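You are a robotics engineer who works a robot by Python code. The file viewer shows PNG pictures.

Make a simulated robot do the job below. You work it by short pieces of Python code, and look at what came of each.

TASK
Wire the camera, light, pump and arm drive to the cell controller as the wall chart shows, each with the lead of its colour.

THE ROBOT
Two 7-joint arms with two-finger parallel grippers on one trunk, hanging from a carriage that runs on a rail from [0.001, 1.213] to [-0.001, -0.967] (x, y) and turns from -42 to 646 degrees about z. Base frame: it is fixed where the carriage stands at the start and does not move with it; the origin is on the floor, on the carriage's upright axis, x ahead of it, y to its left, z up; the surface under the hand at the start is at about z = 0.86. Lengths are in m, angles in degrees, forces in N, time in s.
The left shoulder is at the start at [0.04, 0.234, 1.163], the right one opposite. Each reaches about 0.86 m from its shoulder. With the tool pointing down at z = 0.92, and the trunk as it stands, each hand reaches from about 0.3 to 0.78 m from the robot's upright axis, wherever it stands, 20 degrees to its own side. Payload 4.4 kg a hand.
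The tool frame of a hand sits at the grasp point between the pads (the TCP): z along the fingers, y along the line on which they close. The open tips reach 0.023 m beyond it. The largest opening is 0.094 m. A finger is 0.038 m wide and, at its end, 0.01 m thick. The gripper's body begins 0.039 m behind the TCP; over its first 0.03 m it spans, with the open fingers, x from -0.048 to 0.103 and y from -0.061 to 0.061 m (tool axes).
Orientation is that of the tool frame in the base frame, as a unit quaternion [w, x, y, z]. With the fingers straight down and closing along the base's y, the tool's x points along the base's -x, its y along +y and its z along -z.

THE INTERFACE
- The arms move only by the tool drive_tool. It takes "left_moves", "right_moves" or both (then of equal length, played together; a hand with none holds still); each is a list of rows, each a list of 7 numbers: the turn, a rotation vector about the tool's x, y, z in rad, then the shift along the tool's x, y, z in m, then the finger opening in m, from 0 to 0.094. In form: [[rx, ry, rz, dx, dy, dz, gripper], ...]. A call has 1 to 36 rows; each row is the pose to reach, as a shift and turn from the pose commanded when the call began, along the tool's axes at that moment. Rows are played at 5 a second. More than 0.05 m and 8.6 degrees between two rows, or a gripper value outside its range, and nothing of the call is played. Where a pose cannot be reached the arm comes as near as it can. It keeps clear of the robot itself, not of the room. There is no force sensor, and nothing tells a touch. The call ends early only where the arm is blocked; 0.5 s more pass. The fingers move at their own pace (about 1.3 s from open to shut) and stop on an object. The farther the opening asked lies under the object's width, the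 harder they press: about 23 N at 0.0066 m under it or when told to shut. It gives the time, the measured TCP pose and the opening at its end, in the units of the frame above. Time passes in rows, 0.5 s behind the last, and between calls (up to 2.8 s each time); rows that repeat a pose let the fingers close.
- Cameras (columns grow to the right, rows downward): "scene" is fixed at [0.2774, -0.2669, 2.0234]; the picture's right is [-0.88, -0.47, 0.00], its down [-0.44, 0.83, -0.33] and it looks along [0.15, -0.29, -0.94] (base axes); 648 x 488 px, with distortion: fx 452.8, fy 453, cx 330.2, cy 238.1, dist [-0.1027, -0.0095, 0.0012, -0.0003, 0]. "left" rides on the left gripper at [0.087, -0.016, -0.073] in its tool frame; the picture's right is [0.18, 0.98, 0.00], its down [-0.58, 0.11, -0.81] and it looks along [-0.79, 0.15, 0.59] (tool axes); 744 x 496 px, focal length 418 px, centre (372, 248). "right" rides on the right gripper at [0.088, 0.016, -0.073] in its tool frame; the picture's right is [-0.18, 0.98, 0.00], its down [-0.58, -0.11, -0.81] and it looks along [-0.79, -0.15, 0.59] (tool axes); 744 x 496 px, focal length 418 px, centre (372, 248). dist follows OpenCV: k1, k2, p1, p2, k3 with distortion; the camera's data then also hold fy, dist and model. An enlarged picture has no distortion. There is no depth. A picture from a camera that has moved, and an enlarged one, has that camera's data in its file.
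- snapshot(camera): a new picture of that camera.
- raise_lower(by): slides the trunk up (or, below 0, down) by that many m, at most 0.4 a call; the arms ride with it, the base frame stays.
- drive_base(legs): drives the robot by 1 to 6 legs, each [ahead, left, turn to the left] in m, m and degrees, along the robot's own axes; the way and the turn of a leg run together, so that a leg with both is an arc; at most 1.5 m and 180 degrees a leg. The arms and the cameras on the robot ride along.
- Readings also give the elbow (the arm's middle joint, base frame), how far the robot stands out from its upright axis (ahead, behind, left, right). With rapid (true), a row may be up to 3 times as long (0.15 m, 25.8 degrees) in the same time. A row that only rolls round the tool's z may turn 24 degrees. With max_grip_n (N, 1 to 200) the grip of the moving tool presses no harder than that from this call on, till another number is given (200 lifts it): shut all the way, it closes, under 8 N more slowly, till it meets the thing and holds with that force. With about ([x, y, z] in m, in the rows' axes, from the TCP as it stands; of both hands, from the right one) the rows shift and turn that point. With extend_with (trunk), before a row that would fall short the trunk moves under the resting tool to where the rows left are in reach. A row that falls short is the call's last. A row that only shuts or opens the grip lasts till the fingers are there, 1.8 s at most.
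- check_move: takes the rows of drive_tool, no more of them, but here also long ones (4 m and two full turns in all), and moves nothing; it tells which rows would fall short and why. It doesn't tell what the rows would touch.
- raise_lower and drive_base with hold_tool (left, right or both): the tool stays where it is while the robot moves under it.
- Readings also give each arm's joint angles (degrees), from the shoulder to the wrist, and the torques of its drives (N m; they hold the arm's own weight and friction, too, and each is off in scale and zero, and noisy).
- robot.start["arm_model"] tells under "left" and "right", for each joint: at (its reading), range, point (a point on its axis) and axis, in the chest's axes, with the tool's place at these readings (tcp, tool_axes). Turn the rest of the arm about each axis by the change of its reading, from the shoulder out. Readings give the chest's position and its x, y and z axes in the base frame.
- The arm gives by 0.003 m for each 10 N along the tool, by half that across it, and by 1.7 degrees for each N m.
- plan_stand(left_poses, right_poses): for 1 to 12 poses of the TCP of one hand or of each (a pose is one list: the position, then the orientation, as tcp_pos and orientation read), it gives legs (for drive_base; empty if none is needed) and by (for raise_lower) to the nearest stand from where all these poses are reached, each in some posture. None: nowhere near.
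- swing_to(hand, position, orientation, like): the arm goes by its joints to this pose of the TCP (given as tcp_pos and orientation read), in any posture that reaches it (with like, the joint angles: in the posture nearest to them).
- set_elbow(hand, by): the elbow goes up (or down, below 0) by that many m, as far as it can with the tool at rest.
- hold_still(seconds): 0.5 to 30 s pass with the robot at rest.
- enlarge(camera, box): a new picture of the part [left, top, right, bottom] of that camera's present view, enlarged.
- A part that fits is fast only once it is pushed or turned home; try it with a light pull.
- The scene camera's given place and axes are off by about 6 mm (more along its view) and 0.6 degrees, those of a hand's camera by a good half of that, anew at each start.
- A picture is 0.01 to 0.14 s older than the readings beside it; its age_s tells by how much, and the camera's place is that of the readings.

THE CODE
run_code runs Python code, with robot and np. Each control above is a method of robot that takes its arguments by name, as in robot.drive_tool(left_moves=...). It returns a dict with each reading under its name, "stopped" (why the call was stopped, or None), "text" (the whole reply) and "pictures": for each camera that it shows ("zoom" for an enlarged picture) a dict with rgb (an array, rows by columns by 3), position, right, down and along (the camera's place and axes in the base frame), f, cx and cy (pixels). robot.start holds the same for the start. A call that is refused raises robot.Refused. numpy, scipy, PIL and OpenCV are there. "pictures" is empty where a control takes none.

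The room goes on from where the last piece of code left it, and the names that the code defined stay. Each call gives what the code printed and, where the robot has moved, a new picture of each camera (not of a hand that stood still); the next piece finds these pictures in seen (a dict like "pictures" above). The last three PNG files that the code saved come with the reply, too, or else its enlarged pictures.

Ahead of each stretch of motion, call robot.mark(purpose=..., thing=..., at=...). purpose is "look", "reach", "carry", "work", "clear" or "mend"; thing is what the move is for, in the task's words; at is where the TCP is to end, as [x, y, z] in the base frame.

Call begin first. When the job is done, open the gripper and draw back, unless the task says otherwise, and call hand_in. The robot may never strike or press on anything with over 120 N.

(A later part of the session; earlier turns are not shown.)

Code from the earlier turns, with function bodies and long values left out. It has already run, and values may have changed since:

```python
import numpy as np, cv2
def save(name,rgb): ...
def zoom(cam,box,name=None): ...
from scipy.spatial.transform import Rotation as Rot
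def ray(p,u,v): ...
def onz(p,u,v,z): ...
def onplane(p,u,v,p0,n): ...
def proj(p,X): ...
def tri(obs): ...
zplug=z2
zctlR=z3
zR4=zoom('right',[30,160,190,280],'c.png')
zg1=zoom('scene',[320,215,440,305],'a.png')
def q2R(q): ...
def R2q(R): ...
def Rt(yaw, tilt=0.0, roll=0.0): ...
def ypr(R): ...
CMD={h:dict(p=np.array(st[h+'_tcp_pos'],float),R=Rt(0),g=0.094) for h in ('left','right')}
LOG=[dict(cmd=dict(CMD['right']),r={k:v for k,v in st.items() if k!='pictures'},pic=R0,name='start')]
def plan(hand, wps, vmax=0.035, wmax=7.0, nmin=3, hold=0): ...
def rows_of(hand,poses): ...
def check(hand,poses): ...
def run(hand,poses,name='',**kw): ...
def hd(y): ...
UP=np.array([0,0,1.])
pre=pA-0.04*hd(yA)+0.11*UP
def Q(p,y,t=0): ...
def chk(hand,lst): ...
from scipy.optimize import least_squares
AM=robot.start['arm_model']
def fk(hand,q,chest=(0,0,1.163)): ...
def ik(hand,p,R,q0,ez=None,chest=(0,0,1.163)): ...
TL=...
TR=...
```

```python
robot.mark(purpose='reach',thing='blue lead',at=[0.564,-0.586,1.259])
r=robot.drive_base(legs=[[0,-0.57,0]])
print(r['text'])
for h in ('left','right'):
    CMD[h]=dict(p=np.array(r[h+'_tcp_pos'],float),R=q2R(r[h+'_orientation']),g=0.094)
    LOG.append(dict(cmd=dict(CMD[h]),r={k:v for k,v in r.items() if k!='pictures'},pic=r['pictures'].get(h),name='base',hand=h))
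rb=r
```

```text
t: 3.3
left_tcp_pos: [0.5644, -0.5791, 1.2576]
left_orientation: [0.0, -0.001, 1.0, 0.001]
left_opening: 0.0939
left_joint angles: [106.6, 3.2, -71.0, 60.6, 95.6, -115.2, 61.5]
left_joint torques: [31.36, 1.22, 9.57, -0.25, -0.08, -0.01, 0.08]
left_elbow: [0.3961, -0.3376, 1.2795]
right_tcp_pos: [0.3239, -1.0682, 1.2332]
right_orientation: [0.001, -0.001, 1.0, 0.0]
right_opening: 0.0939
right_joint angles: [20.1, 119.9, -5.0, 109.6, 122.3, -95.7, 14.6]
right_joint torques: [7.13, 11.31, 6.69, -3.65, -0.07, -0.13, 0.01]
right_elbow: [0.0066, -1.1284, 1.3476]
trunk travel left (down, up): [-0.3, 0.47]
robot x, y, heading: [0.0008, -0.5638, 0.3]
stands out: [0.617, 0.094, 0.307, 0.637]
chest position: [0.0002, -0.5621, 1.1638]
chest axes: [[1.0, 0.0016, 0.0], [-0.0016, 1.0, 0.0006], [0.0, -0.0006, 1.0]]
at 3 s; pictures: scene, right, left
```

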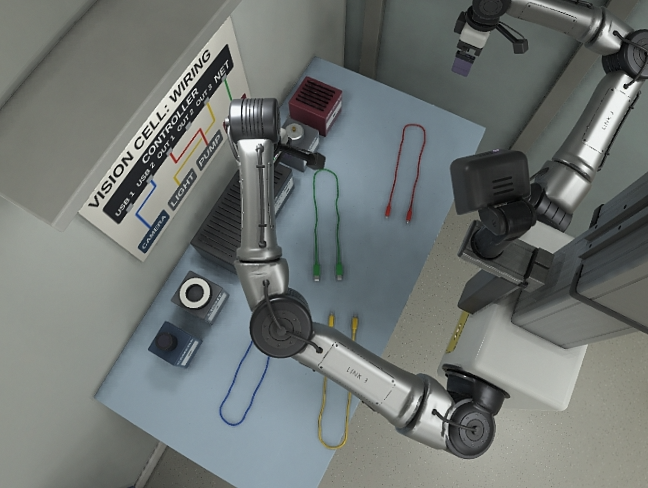

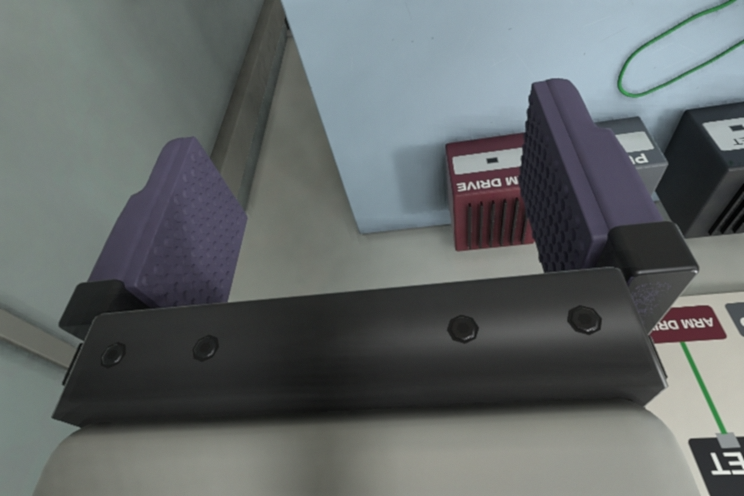

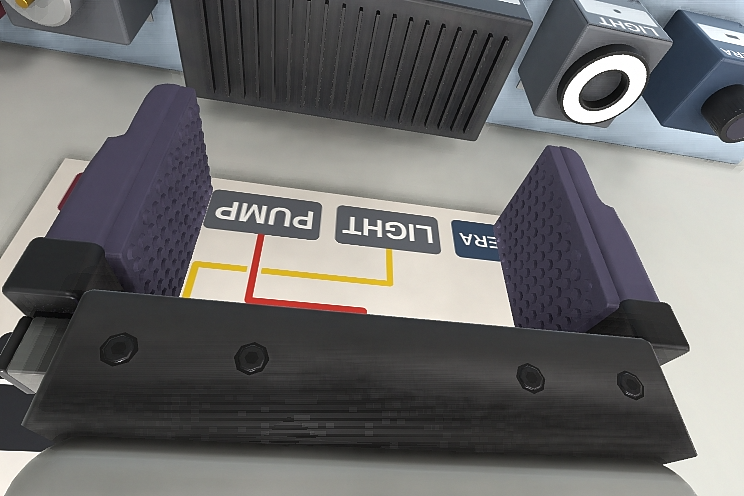

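```python
S1=rb['pictures']['scene'];R1=rb['pictures']['right'];L1=rb['pictures']['left']
zg3=zoom('scene',[430,0,540,82],'a.png')
zRa=zoom('right',[435,110,675,270],'b.png')
zRb=zoom('right',[604,80,744,175])
zLa=zoom('left',[480,0,744,176],'c.png')
def tiles(cam,nx=3,ny=2,H=330):
    out=[]
    w=744/nx;h=w*496/744
    for j in range(ny):
        for i in range(nx):
            out.append(zoom(cam,[i*w,j*h,(i+1)*w,(j+1)*h]))
    return out
TL1=tiles('left',3,3);TR1=tiles('right',3,3)
for h,P in (('left',L1),('right',R1)):
    R=q2R(rb[h+'_orientation']);t=np.array(rb[h+'_tcp_pos'])
    print(h,R.T@(P['position']-t),R.T@P['right'],R.T@P['down'],R.T@P['along'],P['position'])
print({k:v for k,v in TL1[0].items() if k!='rgb'})
```

```text
Traceback (most recent call last):
  File "code13", line 2, in <module>
    S1=rb['pictures']['scene'];R1=rb['pictures']['right'];L1=rb['pictures']['left']
       ~~~~~~~~~~~~~~^^^^^^^^^
KeyError: 'scene'
at 3 s; pictures: none, as the robot has not moved
```

```python
S1=seen['scene'];R1=seen['right'];L1=seen['left']
LOG[-2]['pic']=L1;LOG[-1]['pic']=R1
zg3=zoom('scene',[430,0,540,82],'a.png')
zRa=zoom('right',[435,110,675,270],'b.png')
zRb=zoom('right',[604,80,744,175])
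zLa=zoom('left',[480,0,744,176],'c.png')
def tiles(cam,nx=3,ny=2):
    out=[]
    w=744/nx;h=w*496/744
    for j in range(ny):
        for i in range(nx):
            out.append(zoom(cam,[i*w,j*h,(i+1)*w,(j+1)*h]))
    return out
TL1=tiles('left',3,3);TR1=tiles('right',3,3)
for h,P in (('left',L1),('right',R1)):
    R=q2R(rb[h+'_orientation']);t=np.array(rb[h+'_tcp_pos'])
    print(h,R.T@(P['position']-t),R.T@P['right'],R.T@P['down'],R.T@P['along'],P['position'])
print({k:v for k,v in TL1[0].items() if k!='rgb'})
```

```text
left [ 0.0859 -0.015  -0.0739] [ 0.1835  0.9831 -0.    ] [-0.5815  0.1085 -0.8063] [-0.7926  0.148   0.5915] [ 0.4785 -0.5944  1.3315]
right [ 0.0857  0.0169 -0.0723] [-0.1832  0.983  -0.0021] [-0.5833 -0.1105 -0.8047] [-0.7913 -0.1462  0.5937] [ 0.238  -1.0515  1.3053]
{'position': array([ 0.4785, -0.5944,  1.3315]), 'right': array([-0.1855,  0.9827,  0.002 ]), 'down': array([0.5813, 0.1081, 0.8065]), 'along': array([ 0.7923,  0.1508, -0.5912]), 'f': 1254.4, 'cx': 1116.0, 'cy': 744.0, 'age_s': 0.044}
at 3 s; pictures: a.png, b.png, c.png
```

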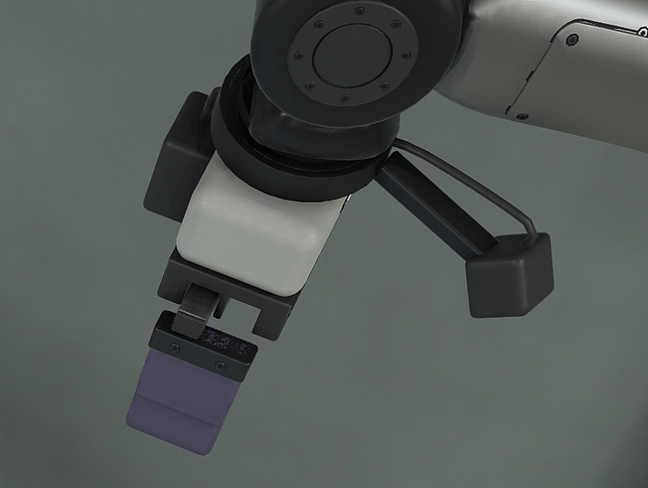

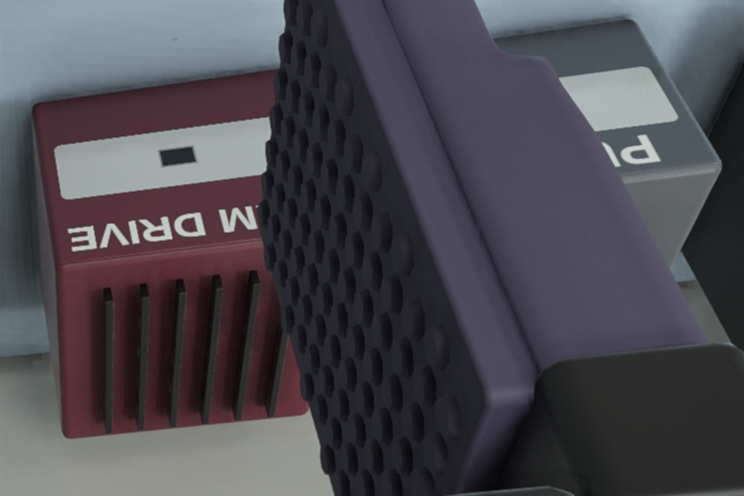

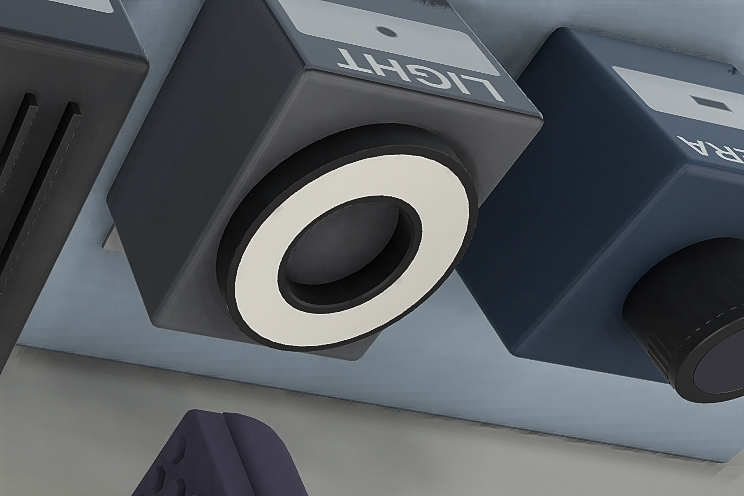

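```python
def shifted(p,t):
    q=dict(p);q['position']=np.array(p['position'])-np.array(t);return q
A=shifted(zg1,[0.3248,-0.505,1.2335]);B=shifted(zg3,[0.3245,-1.0679,1.2333])
for n,a,b in [('bump low',(90,185),(144,207)),('finger -x',(103,392),(126,423)),('finger +x',(205,434),(209,456)),('rail low -x',(103,295),(158,294)),('rail low +x',(247,376),(277,341)),('bump top far',(135,72),(196,92))]:
    print(n,tri([(A,*a),(B,*b)]))
print('USB2..NET with two right views:')
print('arm',tri([(zR4,328,218),(zRa,178,156)]),'armtop',tri([(zR4,141,350),(zRa,58,265)]),'armbot',tri([(zR4,256,146),(zRa,34,105)]))
save('a.png',zRb['rgb'])
```

```text
bump low (array([0.0589, 0.0162, 0.0363]), [0.0023561796229244493, 0.002356179622924447])
finger -x (array([ 0.0295,  0.0613, -0.0292]), [0.002593471128772277, 0.002593471128772267])
finger +x (array([-0.0082,  0.0573, -0.033 ]), [0.0023778077553663983, 0.0023778077553663923])
rail low -x (array([0.0385, 0.0445, 0.0257]), [0.0017046023936939812, 0.0017046023936939788])
rail low +x (array([-0.0145,  0.0478,  0.0295]), [0.002385723919241988, 0.002385723919241997])
bump top far (array([ 0.0587, -0.0144,  0.0689]), [0.001899991131959384, 0.001899991131959369])
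USB2..NET with two right views:
arm (array([ 0.6186, -0.9664,  0.9041]), [0.0006025407190873756, 0.000602540719087261]) armtop (array([ 0.6219, -1.0203,  0.9524]), [0.000508108641131745, 0.0005081086411317699]) armbot (array([ 0.6216, -1.0195,  0.8574]), [0.0006405771607770011, 0.0006405771607770549])
at 3 s; pictures: a.png
```

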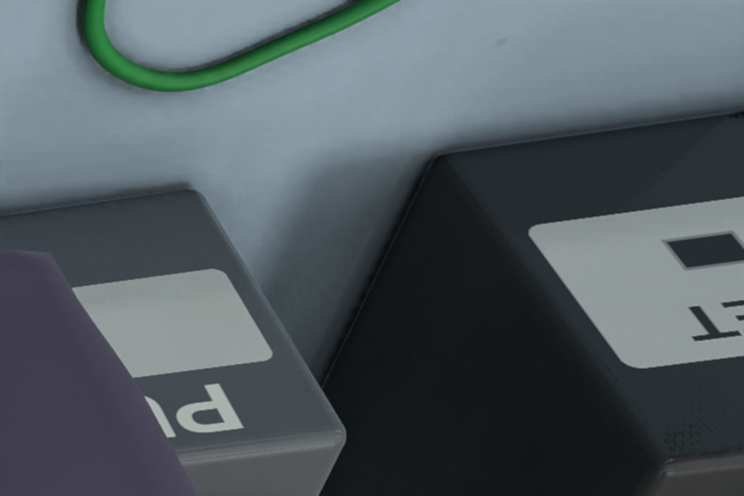

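```python
CMD['left']['p']=np.array([0.5643,-0.5787,1.2585]);CMD['left']['R']=Rt(-0.05)
CMD['right']['p']=np.array([0.3246,-1.0677,1.233]);CMD['right']['R']=Rt(-0.05)
LOG[-2]['cmd']=dict(CMD['left']);LOG[-1]['cmd']=dict(CMD['right'])
mid=np.array([0.525,-0.42,1.06])
ps=plan('left',[(mid,(-55,3),0.06)])
print(len(ps),check('left',ps))
robot.mark(purpose='reach',thing='blue lead plug',at=[0.525,-0.385,0.88])
r=run('left',ps,'mid')
print(r['pictures'].keys())
```

```text
12 every row is in reach
mid t 6.3 stopped None n 12 tcp [ 0.525  -0.4198  1.0613] err mm [0.  0.2 1.3] ypr [-54.7715   2.8702  -0.0614] open 0.0651
   joints [93.7, 36.3, -85.5, 101.7, 93.8, -93.2, 11.0] tq [28.96, 0.17, 12.76, -0.94, -0.23, 0.03, 0.05] elbow [0.3571, -0.1342, 1.1878] chest [-0.0006, -0.5641, 1.1628]
dict_keys([])
at 6 s; pictures: scene, left
```

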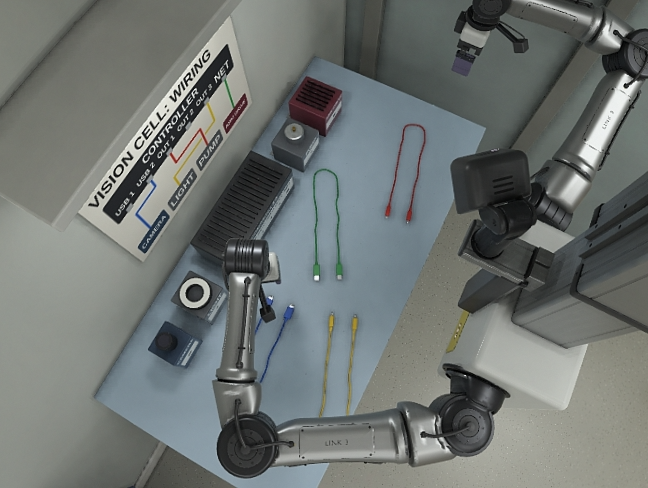

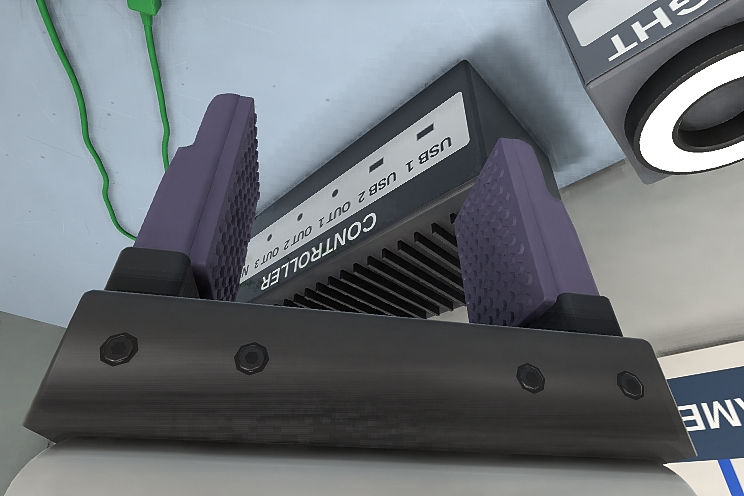

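```python
import time,os
V={}
def mosaic(cam,k=4):
    w,h=744//k,496//k
    img=np.zeros((496*k,744*k,3),np.uint8)
    for j in range(k):
        for i in range(k):
            z=zoom(cam,[i*w,j*h,(i+1)*w,(j+1)*h])
            assert abs(z['cx']+i*744-372*k)<1.0 and abs(z['cy']+j*496-248*k)<1.0,(z['cx'],z['cy'],i,j)
            img[j*496:(j+1)*496,i*744:(i+1)*744]=z['rgb']
    p={a:b for a,b in z.items() if a!='rgb'};p['cx']=372.*k;p['cy']=248.*k;p['rgb']=img
    return p
def grab(hand,name):
    t0=time.time()
    s=robot.snapshot(camera=hand)
    p=mosaic(hand)
    e=[l for l in LOG if l.get('hand')==hand][-1]
    p.update(hand=hand,cmd=dict(CMD[hand]),read=e['r'],snap={k:v for k,v in s.items() if k!='pictures'})
    V[name]=p
    return p
def crop(p,box,name,scale=1):
    im=p['rgb'][box[1]:box[3],box[0]:box[2]]
    if scale!=1: im=cv2.resize(im,None,fx=scale,fy=scale,interpolation=cv2.INTER_CUBIC if scale>1 else cv2.INTER_AREA)
    save(name,im)
t0=time.time();p=grab('left','Lmid');print(time.time()-t0,p['f'],p['snap'])
crop(p,[900,200,2100,1200],'a.png')
```

```text
20.562150716781616 1672.5 {'stopped': None, 'text': 'taken', 'taken': ''}
at 6 s; pictures: a.png
```

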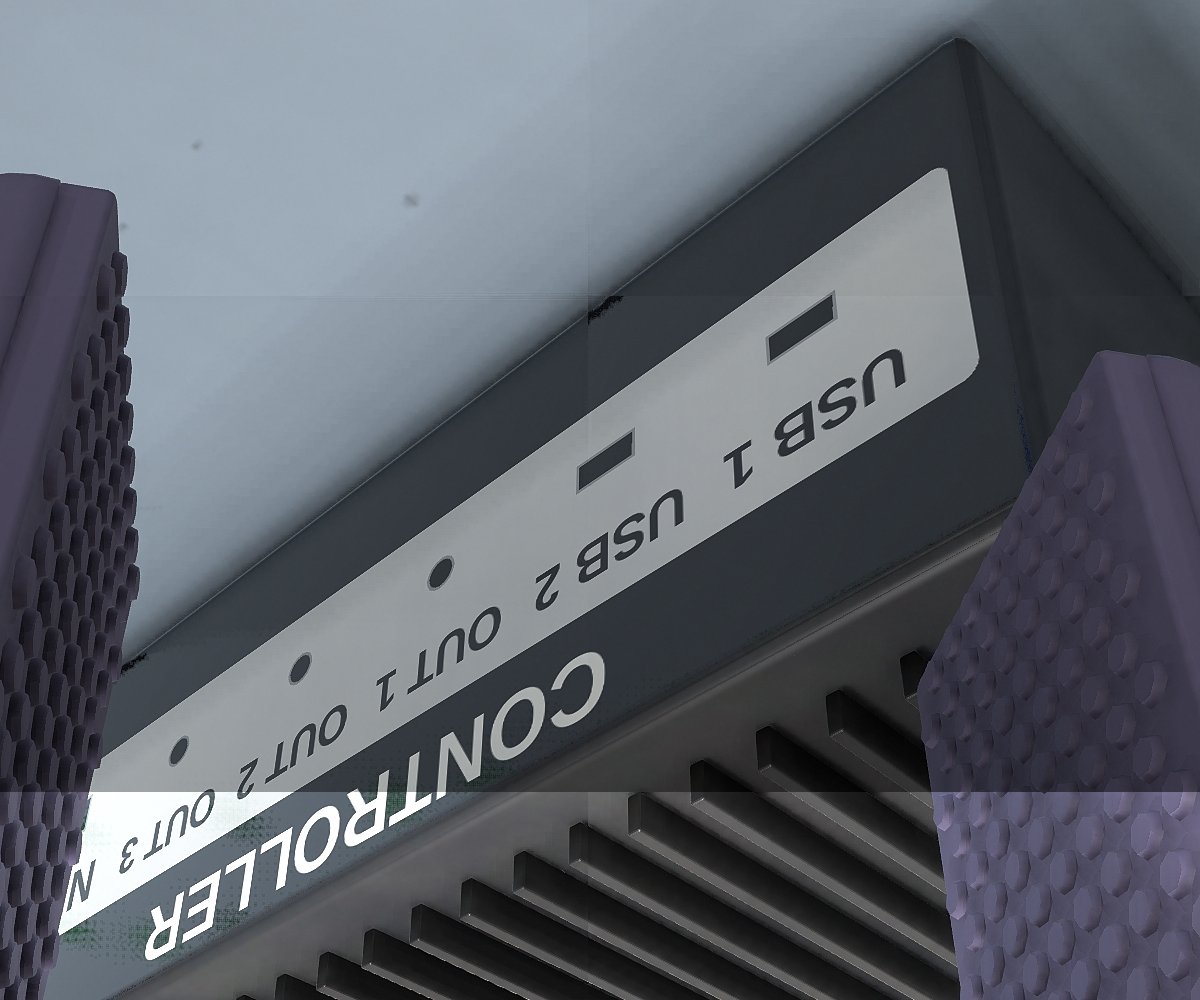

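```python
def mosaic(cam,k=4,nrows=3):
    w,h=744//k,496//k
    img=np.zeros((496*k,744*k,3),np.uint8)
    for j in range(nrows):
        for i in range(k):
            z=zoom(cam,[i*w,j*h,(i+1)*w,(j+1)*h])
            img[j*496:(j+1)*496,i*744:(i+1)*744]=z['rgb']
    p={a:b for a,b in z.items() if a!='rgb'};p['cx']=372.*k;p['cy']=248.*k;p['rgb']=img
    return p
def grab(hand,name):
    p=mosaic(hand)
    e=[l for l in LOG if l.get('hand')==hand][-1]
    p.update(hand=hand,cmd=dict(CMD[hand]),read=e['r'])
    V[name]=p
    return p
pA=np.array([0.520,-0.386,0.86])
pre=pA-0.03*hd(-102)+0.095*UP
ps=plan('left',[(pre,(-102,5),0.045)])
print(len(ps),check('left',ps))
r=run('left',ps,'preA')
```

```text
11 every row is in reach
preA t 9.1 stopped None n 11 tcp [ 0.5265 -0.359   0.9557] err mm [ 0.2626 -2.3444  0.7   ] ypr [-101.6891    4.7084    0.1562] open 0.045
   joints [83.2, 44.5, -88.2, 101.8, 87.9, -84.6, -44.7] tq [28.08, 0.87, 12.13, 0.55, -0.2, -0.06, -0.03] elbow [0.3246, -0.0902, 1.1307] chest [0.0006, -0.564, 1.1647]
at 9 s; pictures: scene, left
```

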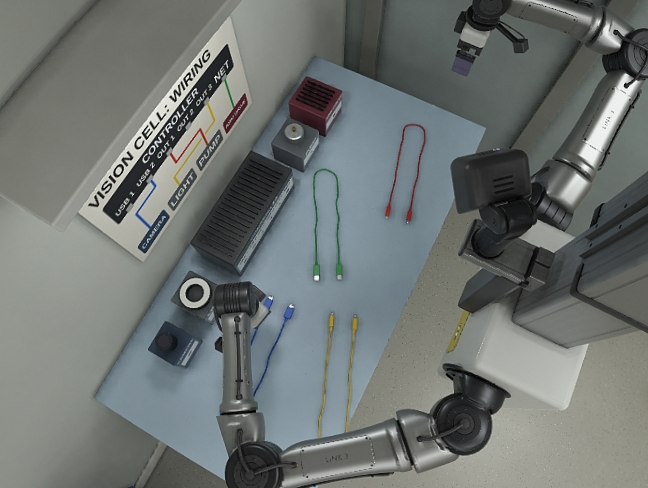

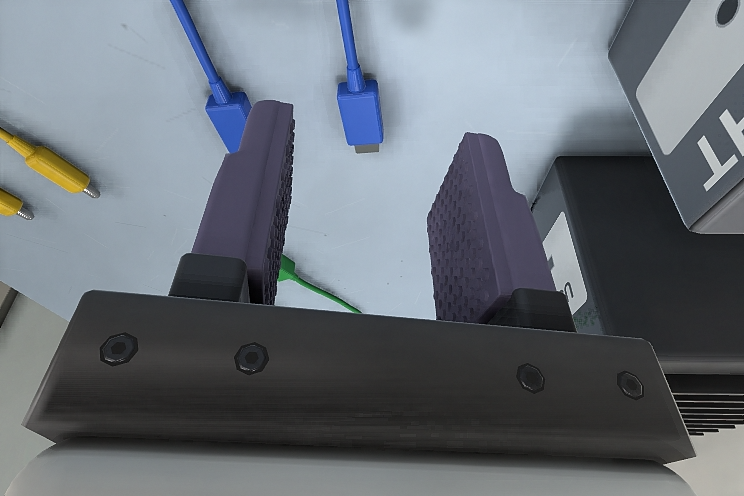

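```python
p=grab('left','LpreA')
NOM={'left':dict(t=np.array([0.087,-0.016,-0.073]),R=np.array([[0.1847,0.9828,0.0],[-0.5822,0.1094,-0.8056],[-0.7918,0.1488,0.5925]]).T),
     'right':dict(t=np.array([0.087,0.016,-0.073]),R=np.array([[-0.1847,0.9828,0.0],[-0.5822,-0.1094,-0.8056],[-0.7918,-0.1488,0.5925]]).T)}
for h in NOM: NOM[h]['R']=Rot.from_matrix(NOM[h]['R']).as_matrix()
def camR(p): return Rot.from_matrix(np.array([p['right'],p['down'],p['along']]).T).as_matrix()
def tool_from_cam(p,h):
    R=camR(p)@NOM[h]['R'].T; return np.array(p['position'])-R@NOM[h]['t'],R
for n in ('Lmid','LpreA'):
    t,R=tool_from_cam(V[n],'left');print(n,t,ypr(R),'cmd',V[n]['cmd']['p'],ypr(V[n]['cmd']['R']),'read',V[n]['read']['left_tcp_pos'])
def from_tiles(T,k=3):
    img=np.zeros((496*k,744*k,3),np.uint8)
    for j in range(k):
        for i in range(k): img[j*496:(j+1)*496,i*744:(i+1)*744]=T[j*k+i]['rgb']
    p={a:b for a,b in T[0].items() if a!='rgb'};p['rgb']=cv2.resize(img,(2976,1984),interpolation=cv2.INTER_CUBIC);p['f']=1672.5;p['cx']=1488.;p['cy']=992.
    return p
print([(t['cx'],t['cy']) for t in TL1])
V['L1']=from_tiles(TL1);V['L1'].update(hand='left',cmd=LOG[1]['cmd'],read=LOG[1]['r'])
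V['R1']=from_tiles(TR1);V['R1'].update(hand='right',cmd=LOG[2]['cmd'],read=LOG[2]['r'])
def gcrop(p,box,name,scale=1,gain=1.0,step=50,marks=None):
    im=np.clip(p['rgb'][box[1]:box[3],box[0]:box[2]].astype(float)*gain,0,255).astype(np.uint8)
    if scale!=1: im=cv2.resize(im,None,fx=scale,fy=scale,interpolation=cv2.INTER_CUBIC if scale>1 else cv2.INTER_AREA)
    im=np.ascontiguousarray(im)
    for m in (marks or []):
        m=np.atleast_2d(m); pts=((m-box[:2]+0.5)*scale-0.5)
        if len(pts)==1: cv2.drawMarker(im,tuple(int(round(x)) for x in pts[0]),(255,0,0),cv2.MARKER_CROSS,9,1)
        else: cv2.polylines(im,[np.round(pts*16).astype(np.int32)],False,(255,40,40),1,cv2.LINE_AA,4)
    if name: save(name,im)
    return im
gcrop(V['LpreA'],[800,200,2200,1400],'a.png',gain=1.5)
gcrop(V['L1'],[300,300,1000,1250],'b.png',gain=1.5)
gcrop(V['L1'],[1900,500,2600,1400],'c.png',gain=1.5)
```

```text
Lmid [ 0.5245 -0.4214  1.0605] [-54.7387   2.7849  -0.13  ] cmd [ 0.525 -0.42   1.06 ] [-55.   3.   0.] read [0.525, -0.4198, 1.0613]
LpreA [ 0.5266 -0.3582  0.956 ] [-101.8021    4.8407    0.1117] cmd [ 0.5262 -0.3567  0.955 ] [-102.    5.    0.] read [0.5265, -0.359, 0.9557]
[(1116.0, 744.0), (372.0, 744.0), (-372.0, 744.0), (1116.0, 249.5), (372.0, 249.5), (-372.0, 249.5), (1111.5, -245.0), (372.0, -245.0), (-367.5, -245.0)]
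at 9 s; pictures: a.png, b.png, c.png
```

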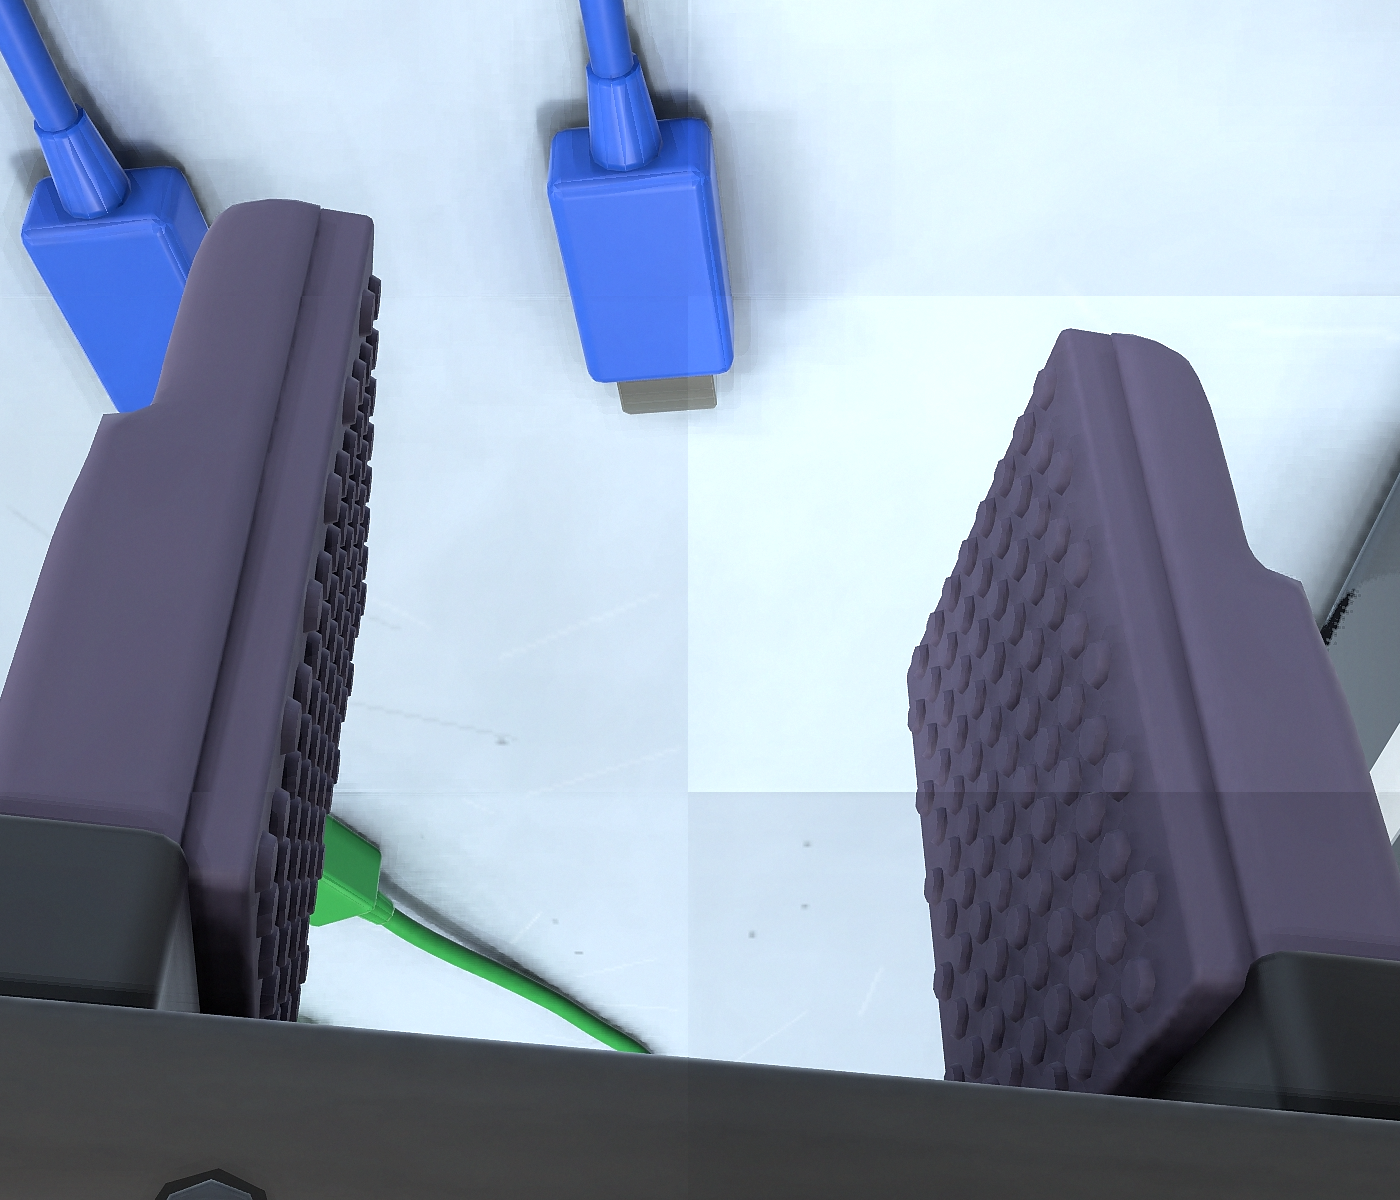

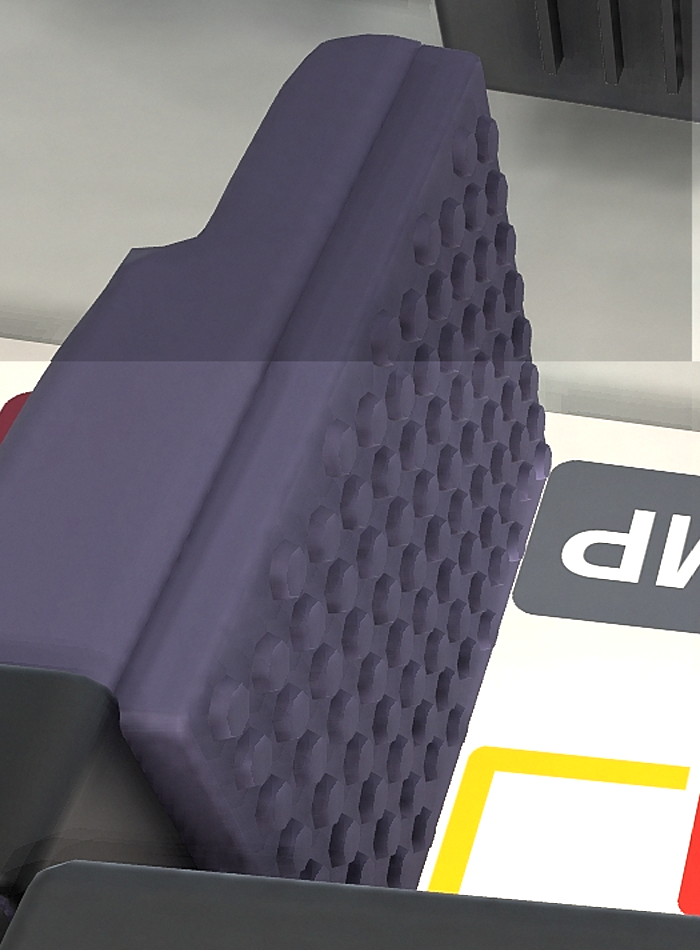

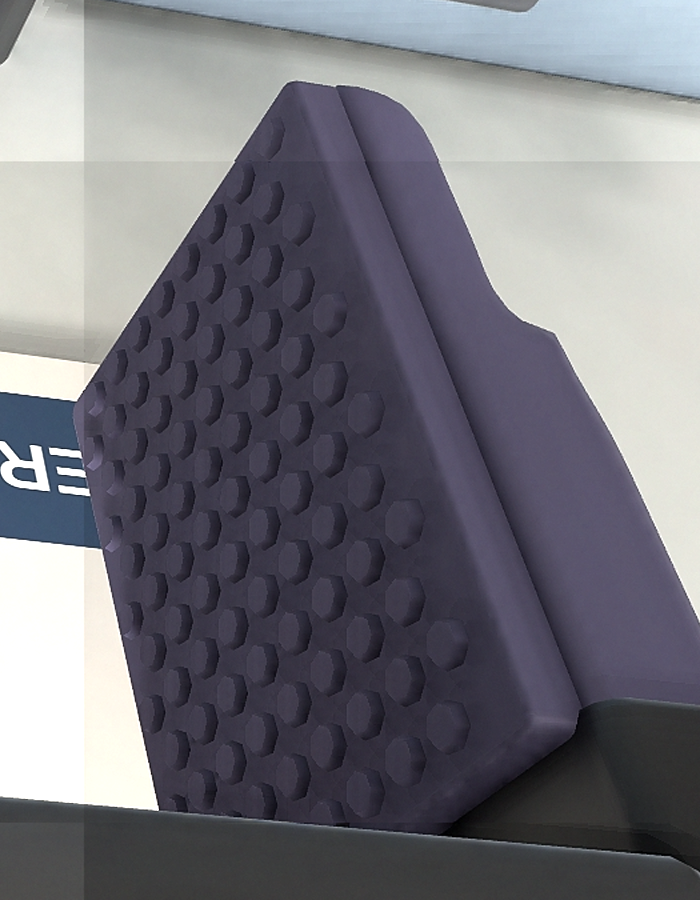

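```python
F4=1672.5
def pc(Xc): return np.array([F4*Xc[0]/Xc[2]+1488,F4*Xc[1]/Xc[2]+992])
FO={'left':[ # name, side, opening, u, v
 ('seam',-1,0.045,1120,407),('step',-1,0.045,904,614),('tipn',-1,0.045,1171,417),('base',-1,0.045,1050,1080),
 ('seam',1,0.045,1911,534),('step',1,0.045,2101,781),('tipn',1,0.045,1864,530),('tipf',1,0.045,1708,880),('base',1,0.045,1998,1178),
 ('seam',-1,0.094,721,342),('step',-1,0.094,433,549),('tipn',-1,0.094,779,356),('base',-1,0.094,485,1016),
 ('seam',1,0.094,2237,586),('step',1,0.094,2455,831),('tipn',1,0.094,2187,583),('tipf',1,0.094,1974,908),('base',1,0.094,2428,1220)]}
FN=['seam','step','tipn','tipf','base']
F0=np.array([[0.019,0.0035,0.023],[0.019,0.017,0.005],[0.0186,0.0005,0.0226],[-0.0186,0.0005,0.0226],[0.0186,0.0005,-0.03]])
def he(h,x): return NOM[h]['t']+x[:3],Rot.from_rotvec(x[3:6]).as_matrix()@NOM[h]['R']
def fres(h,x,FP):
    t,R=he(h,x);r=[]
    for n,s,g,u,v in FO[h]:
        f=FP[FN.index(n)];X=np.array([f[0],s*(g/2+f[1]),f[2]])
        r+=list((pc(R.T@(X-t))-[u,v])/(1.5 if n in('seam','step') else 4))
    return r
def fprior(FP):
    return [(FP[2,0]+FP[3,0])/0.0003,(FP[2,2]-0.0226)/0.0002,(FP[3,2]-0.0226)/0.0004,(FP[2,0]-0.0186)/0.0005,(FP[3,1]-FP[2,1])/0.0003,(FP[4,0]-FP[2,0])/0.001]
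def res(z):
    FP=z[6:].reshape(-1,3)
    return np.r_[fres('left',z[:6],FP),fprior(FP),z[:3]/0.004,z[3:6]/0.007]
s=least_squares(res,np.r_[np.zeros(6),F0.ravel()],x_scale=1e-3)
print(s.x[:3]*1000,np.degrees(s.x[3:6]));print(s.x[6:].reshape(-1,3)*1000);print(s.fun.round(1))
cov=np.linalg.inv(s.jac.T@s.jac);print(np.sqrt(np.diag(cov))[:6]*[1e3,1e3,1e3,57,57,57])
HE={'left':s.x[:6].copy(),'right':np.zeros(6)};FPL=s.x[6:].reshape(-1,3).copy()
def cal(p,tool=None):
    h=p['hand']
    t,R=tool if tool is not None else tool_from_cam(p,h)
    tc,Rc=he(h,HE[h]);q=dict(p);M=R@Rc
    q.update(position=t+R@tc,right=M[:,0],down=M[:,1],along=M[:,2]);return q
def ortho(p,kind,c,a0,a1,b0,b1,res=0.0002):
    A,B=np.meshgrid(np.arange(a0,a1,res),np.arange(b0,b1,res))
    X=np.stack([A,B,np.full_like(A,c)],-1) if kind=='z' else np.stack([np.full_like(A,c),A,B],-1)
    D=X-p['position'];zc=D@p['along']
    u=p['f']*(D@p['right'])/zc+p['cx'];v=p['f']*(D@p['down'])/zc+p['cy'];u[zc<=0]=-1
    return cv2.remap(p['rgb'],u.astype(np.float32),v.astype(np.float32),cv2.INTER_LINEAR)
def enh(im):
    g=cv2.cvtColor(im,cv2.COLOR_RGB2GRAY).astype(np.float32)
    d=(cv2.GaussianBlur(g,(0,0),1.2)+2)/(cv2.GaussianBlur(g,(0,0),12)+2)
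    return np.clip(128+(d-1)*1500,0,255).astype(np.uint8)
a=ortho(cal(V['Lmid']),'z',0.857,0.44,0.64,-0.66,-0.40,0.0003);b=ortho(cal(V['LpreA']),'z',0.857,0.44,0.64,-0.66,-0.40,0.0003)
save('a.png',np.hstack([enh(a),enh(b)]))
```

```text
[-0.0871  0.7025  0.784 ] [0.1649 0.1354 0.0181]
[[ 19.3906   4.4684  22.1441]
 [ 19.3636  13.4896   0.2619]
 [ 18.7436   1.2521  22.6267]
 [-18.7692   1.3089  22.4852]
 [ 19.1017   1.0608 -29.0995]]
[ 0.2 -0.2  0.2  0.1  0.1  0.5 -0.5 -0.4  0.5 -0.2 -0.   0.4 -0.2 -0.1
  0.1 -0.8 -0.5 -0.8 -0.   0.4 -0.2 -0.6 -0.1 -0.   0.2  1.3 -0.3 -0.1
 -0.2  0.1  0.4 -0.3 -0.3  0.5  0.5 -0.2 -0.1  0.1 -0.3  0.3  0.2  0.4
 -0.   0.2  0.2  0.4  0.3  0. ]
[0.783  0.2778 0.8318 0.0964 0.3606 0.0882]
at 9 s; pictures: a.png
```

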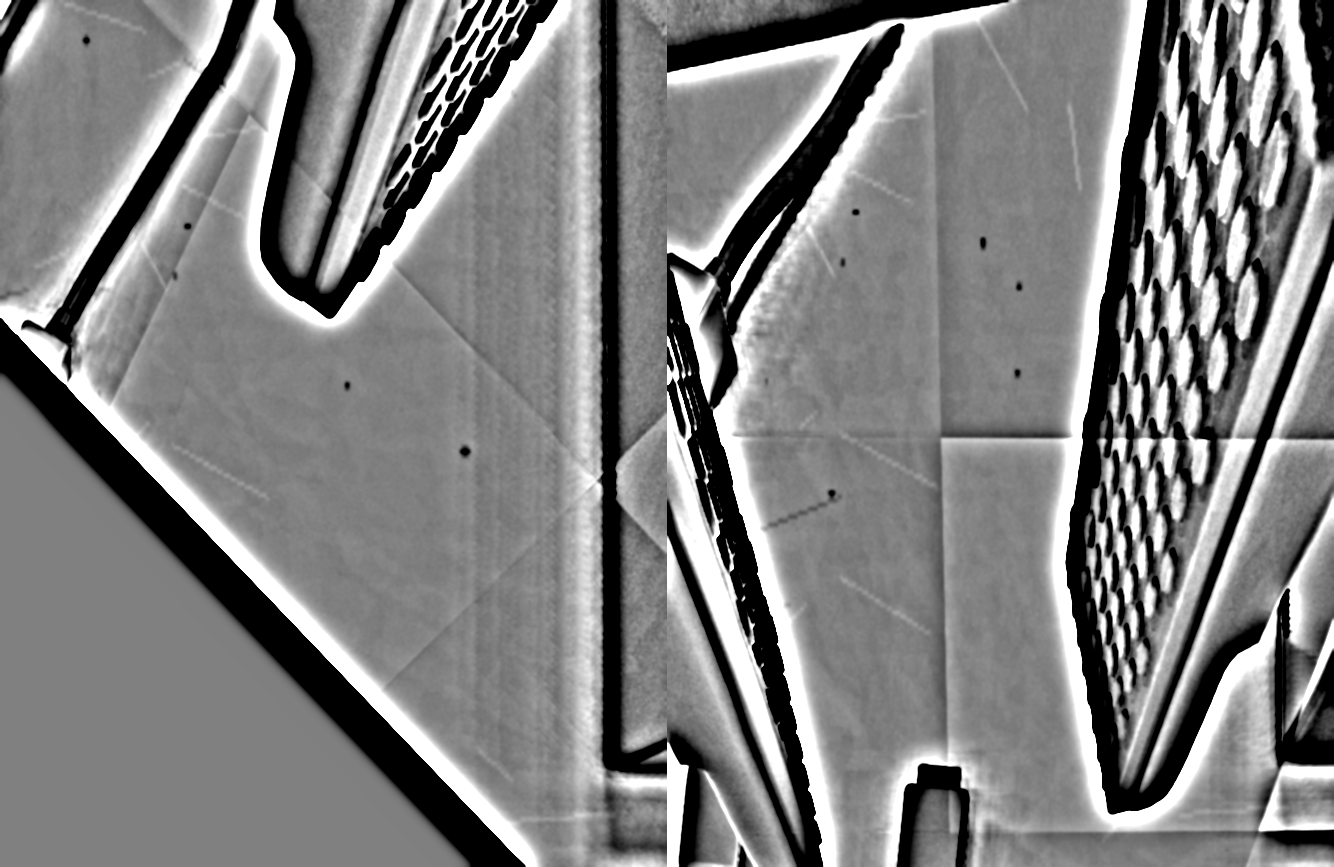

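```python
ZT=0.860
def o2w(u,v,a0,b0,res): return a0+u*res,b0+v*res
def blob(p,X,kind='z',rad=0.004,res=0.0001):
    # centroid of a dark blob near X on a plane; returns pixel in p and contrast
    if kind=='z': im=ortho(p,'z',X[2],X[0]-rad,X[0]+rad,X[1]-rad,X[1]+rad,res)
    else: im=ortho(p,'x',X[0],X[1]-rad,X[1]+rad,X[2]-rad,X[2]+rad,res)
    g=cv2.GaussianBlur(im.astype(np.float32).mean(2),(0,0),2)
    bg=np.median(g);d=bg-g
    j,i=np.unravel_index(d.argmax(),d.shape);m=(d>0.5*d.max()).astype(np.uint8)
    n,lab=cv2.connectedComponents(m);m=lab==lab[j,i]
    jj,ii=np.nonzero(m);a=ii.mean()*res-rad;b=jj.mean()*res-rad
    edge=ii.min()==0 or jj.min()==0 or ii.max()==m.shape[1]-1 or jj.max()==m.shape[0]-1
    W=np.array(X)+([a,b,0] if kind=='z' else [0,a,b])
    return proj(p,W),float(d.max()/(bg+1)),m.sum()*res*res*1e6,edge,W
OBS=[]  # (view, point, u, v, sigma)
PTS={}
def addspeck(name,view,u,v,a0=0.44,b0=-0.66,res=0.0003,z=0.857):
    X=np.array([a0+u*res,b0+v*res,z]);q,c,A,e,W=blob(cal(V[view]),X,rad=0.003)
    print(name,view,q,round(c,3),round(A,2),e);OBS.append((view,name,*q,2.0));PTS.setdefault(name,W)
for n,a,b in [('s1',(187,226),(188,212)),('s2',(175,276),(175,262)),('s3',(347,385),(350,373))]:
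    addspeck(n,'Lmid',*a);addspeck(n,'LpreA',*b)
    print(tri([(cal(V[o[0]]),o[2],o[3]) for o in OBS if o[1]==n]))
P=cal(V['LpreA'])
for n,(u,v) in dict(rb1=(553,133),rb2=(708,118)).items(): print(n,onz(P,u+800,v+200,0.8605))
for zt in (0.868,0.870,0.872):
    print(zt,[onz(P,u+800,v+200,zt)[:2] for u,v in [(549,186),(716,170),(592,381),(733,371)]])
```

```text
s1 Lmid [730.8711 336.9913] 0.152 1.95 False
s1 LpreA [1378.3487 1152.4295] 0.155 2.04 False
(array([ 0.4965, -0.5903,  0.8597]), [0.0007173640340038227, 0.0007173640340039031])
s2 Lmid [746.7959 273.1353] 0.081 3.1 False
s2 LpreA [1354.7963 1120.8364] 0.089 2.23 False
(array([ 0.4926, -0.576 ,  0.8594]), [0.0007202121803547022, 0.0007202121803549411])
s3 Lmid [1095.9401  345.4299] 0.134 1.89 False
s3 LpreA [1606.7748 1044.0261] 0.15 1.85 False
(array([ 0.544 , -0.5432,  0.8595]), [0.0007812529505399313, 0.0007812529505401806])
rb1 [ 0.5103 -0.3838  0.8605]
rb2 [ 0.5276 -0.382   0.8605]
0.868 [array([ 0.5102, -0.3849]), array([ 0.5285, -0.383 ]), array([ 0.5129, -0.414 ]), array([ 0.5304, -0.4125])]
0.87 [array([ 0.5105, -0.3833]), array([ 0.5285, -0.3815]), array([ 0.5131, -0.4121]), array([ 0.5304, -0.4105])]
0.872 [array([ 0.5107, -0.3818]), array([ 0.5286, -0.3799]), array([ 0.5133, -0.4101]), array([ 0.5304, -0.4086])]
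at 9 s; pictures: none, as the robot has not moved
```

```python
from scipy.spatial import ConvexHull
SPH=np.array([[np.cos(a)*np.cos(b),np.sin(a)*np.cos(b),np.sin(b)] for a in np.radians([0,30,60,90]) for b in np.radians([0,30,60,90])])
def rbox(x0,x1,W,H,r):
    out=[]
    for sx,cx in((-1,x0+r),(1,x1-r)):
        for sy in(-1,1):
            for sz in(-1,1): out.append(np.array([cx,sy*(W/2-r),sz*(H/2-r)])+r*SPH*[sx,sy,sz])
    return np.vstack(out)
def projN(p,X):
    D=np.atleast_2d(X)-p['position'];z=D@p['along']
    return np.c_[p['f']*(D@p['right'])/z+p['cx'],p['f']*(D@p['down'])/z+p['cy']]
def hull(U):
    h=ConvexHull(U);return h,U[np.r_[h.vertices,h.vertices[0]]]
def sdist(U,C):
    h=ConvexHull(U);return (C@h.equations[:,:2].T+h.equations[:,2]).max(1)
def cmask(im,col):
    f=cv2.GaussianBlur(im.astype(np.float32),(0,0),0.8)+4;r,g,b=f[...,0],f[...,1],f[...,2]
    if col=='blue': return (b/r>1.9)&(b/g>1.45)
    if col=='green': return (g/r>1.45)&(g/b>1.25)
    if col=='yellow': return (r/b>1.7)&(g/b>1.4)
    if col=='red': return (r/g>1.9)&(r/b>1.9)
def contour(p,col,U,pad=40):
    x0,y0=np.maximum(U.min(0)-pad,0).astype(int);x1,y1=(U.max(0)+pad).astype(int)
    im=p['rgb'][y0:y1,x0:x1];m=cmask(im,col).astype(np.uint8)
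    m=cv2.morphologyEx(m,cv2.MORPH_CLOSE,np.ones((3,3),np.uint8))
    cs,_=cv2.findContours(m,cv2.RETR_EXTERNAL,cv2.CHAIN_APPROX_NONE)
    C=np.vstack([c[:,0] for c in cs if len(c)>40]).astype(float)
    ok=(C[:,0]>1)&(C[:,1]>1)&(C[:,0]<m.shape[1]-2)&(C[:,1]<m.shape[0]-2)
    return C[ok]+[x0,y0]
DIM={'blue':[0.030,0.018,0.010,0.0015],'green':[0.030,0.016,0.014,0.0015],'yellow':[0.030,0.012,0.012,0.003],'red':[0.030,0.012,0.012,0.003]}
def plugpts(col,c,R,d=None):
    L,W,H,r=d if d is not None else DIM[col]
    return rbox(-L/2,L/2,W,H,r)@R.T+c
def Rz(y): return Rot.from_euler('z',y,degrees=True).as_matrix()
def fitplug(views,col,x,y,yaw,fitdim=False,zt=None,name='a.png',gates=(40,15,6,4)):
    zt=ZT if zt is None else zt
    d0=np.array(DIM[col]);z=np.r_[x,y,yaw/1000,d0[:3]]
    def model(z):
        d=np.r_[z[3:6],d0[3]] if fitdim else d0
        return plugpts(col,np.array([z[0],z[1],zt+d[2]/2]),Rz(z[2]*1000),d)
    for gate in gates:
        Cs=[]
        for p in views:
            U=projN(p,model(z));k=p['f']/1672.5;C=contour(p,col,U,pad=int(50*k));Cs.append(C[np.abs(sdist(U,C))<max(gate*k,2.5)])
        f=lambda z:np.r_[np.concatenate([sdist(projN(p,model(z)),C)+0.5 for p,C in zip(views,Cs)]),(z[3:6]-d0[:3])/0.001]
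        s=least_squares(f,z,loss='soft_l1',f_scale=1.0,x_scale=1e-3,diff_step=None);z=s.x
    ims=[]
    for p in views:
        U=projN(p,model(z));c=U.mean(0).astype(int);hw=int(max(np.ptp(U,axis=0).max()*0.8,60))
        box=[max(c[0]-hw,0),max(c[1]-hw,0),c[0]+hw,c[1]+hw]
        im=gcrop(p,box,None,scale=600/(2*hw),marks=[hull(U)[1]]);o=np.zeros((602,602,3),np.uint8);o[:im.shape[0],:im.shape[1]]=im;ims.append(o)
    if name: save(name,np.hstack(ims))
    print(col,'centre',z[:2],'yaw',round(z[2]*1000,2),'dims',z[3:6]*1000,'rms',np.sqrt(np.mean(s.fun**2)).round(2),'n',len(s.fun))
    return np.array([z[0],z[1],zt+z[5]/2]),z[2]*1000
cA,yA=fitplug([cal(V['LpreA'])],'blue',0.5206,-0.397,-85.6,fitdim=True)
save('b.png',ortho(zplug,'z',0.857,0.44,0.56,-0.44,-0.33,0.0002))
```

```text
blue centre [ 0.52  -0.397] yaw -84.5 dims [29.8904 17.3298 10.6824] rms 1.18 n 718
at 9 s; pictures: a.png, b.png
```

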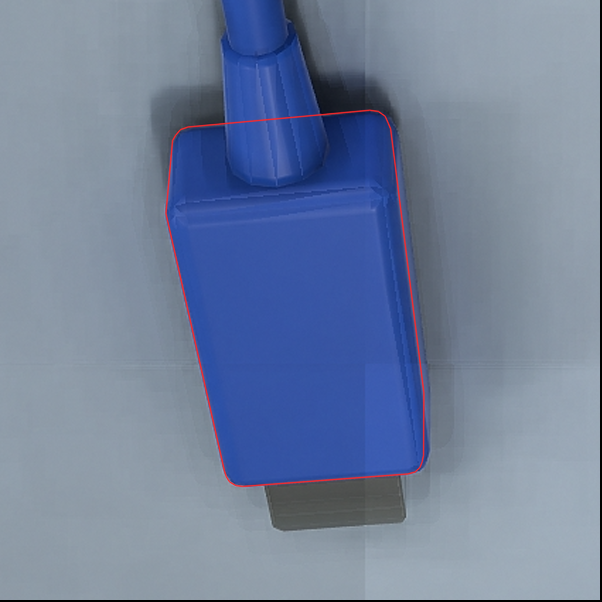

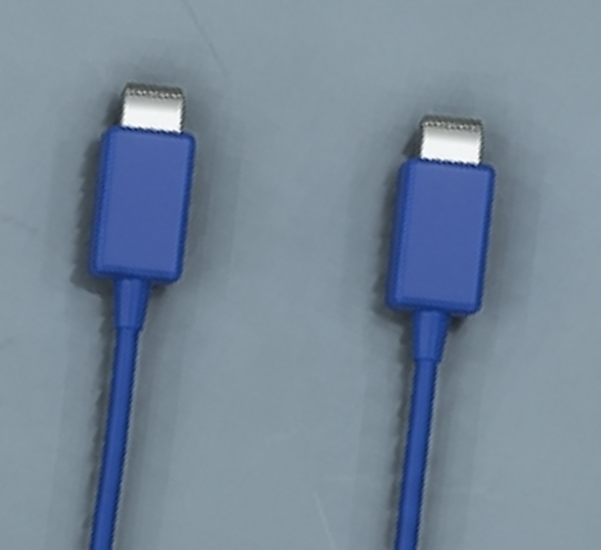

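```python
P=cal(V['Lmid'])
print('bottom edge',onz(P,955+900,38+200,0.86),onz(P,130+900,660+200,0.86))
a=ortho(P,'x',0.620,-0.72,-0.42,0.85,0.99,0.00025)[::-1,::-1]
zc=dict(zctlR);zc['hand']='right'
b=ortho(cal(zc),'x',0.620,-0.72,-0.42,0.85,0.99,0.00025)[::-1,::-1]
save('a.png',np.clip(np.vstack([a,b]).astype(float)*1.6,0,255))
gcrop(P,[1450,750,1950,1150],'b.png',scale=2,gain=2)
gcrop(V['L1'],[700,0,2200,600],'c.png',scale=1,gain=1.5)
```

```text
bottom edge [ 0.6211 -0.4299  0.86  ] [ 0.6201 -0.6826  0.86  ]
at 9 s; pictures: a.png, b.png, c.png
```

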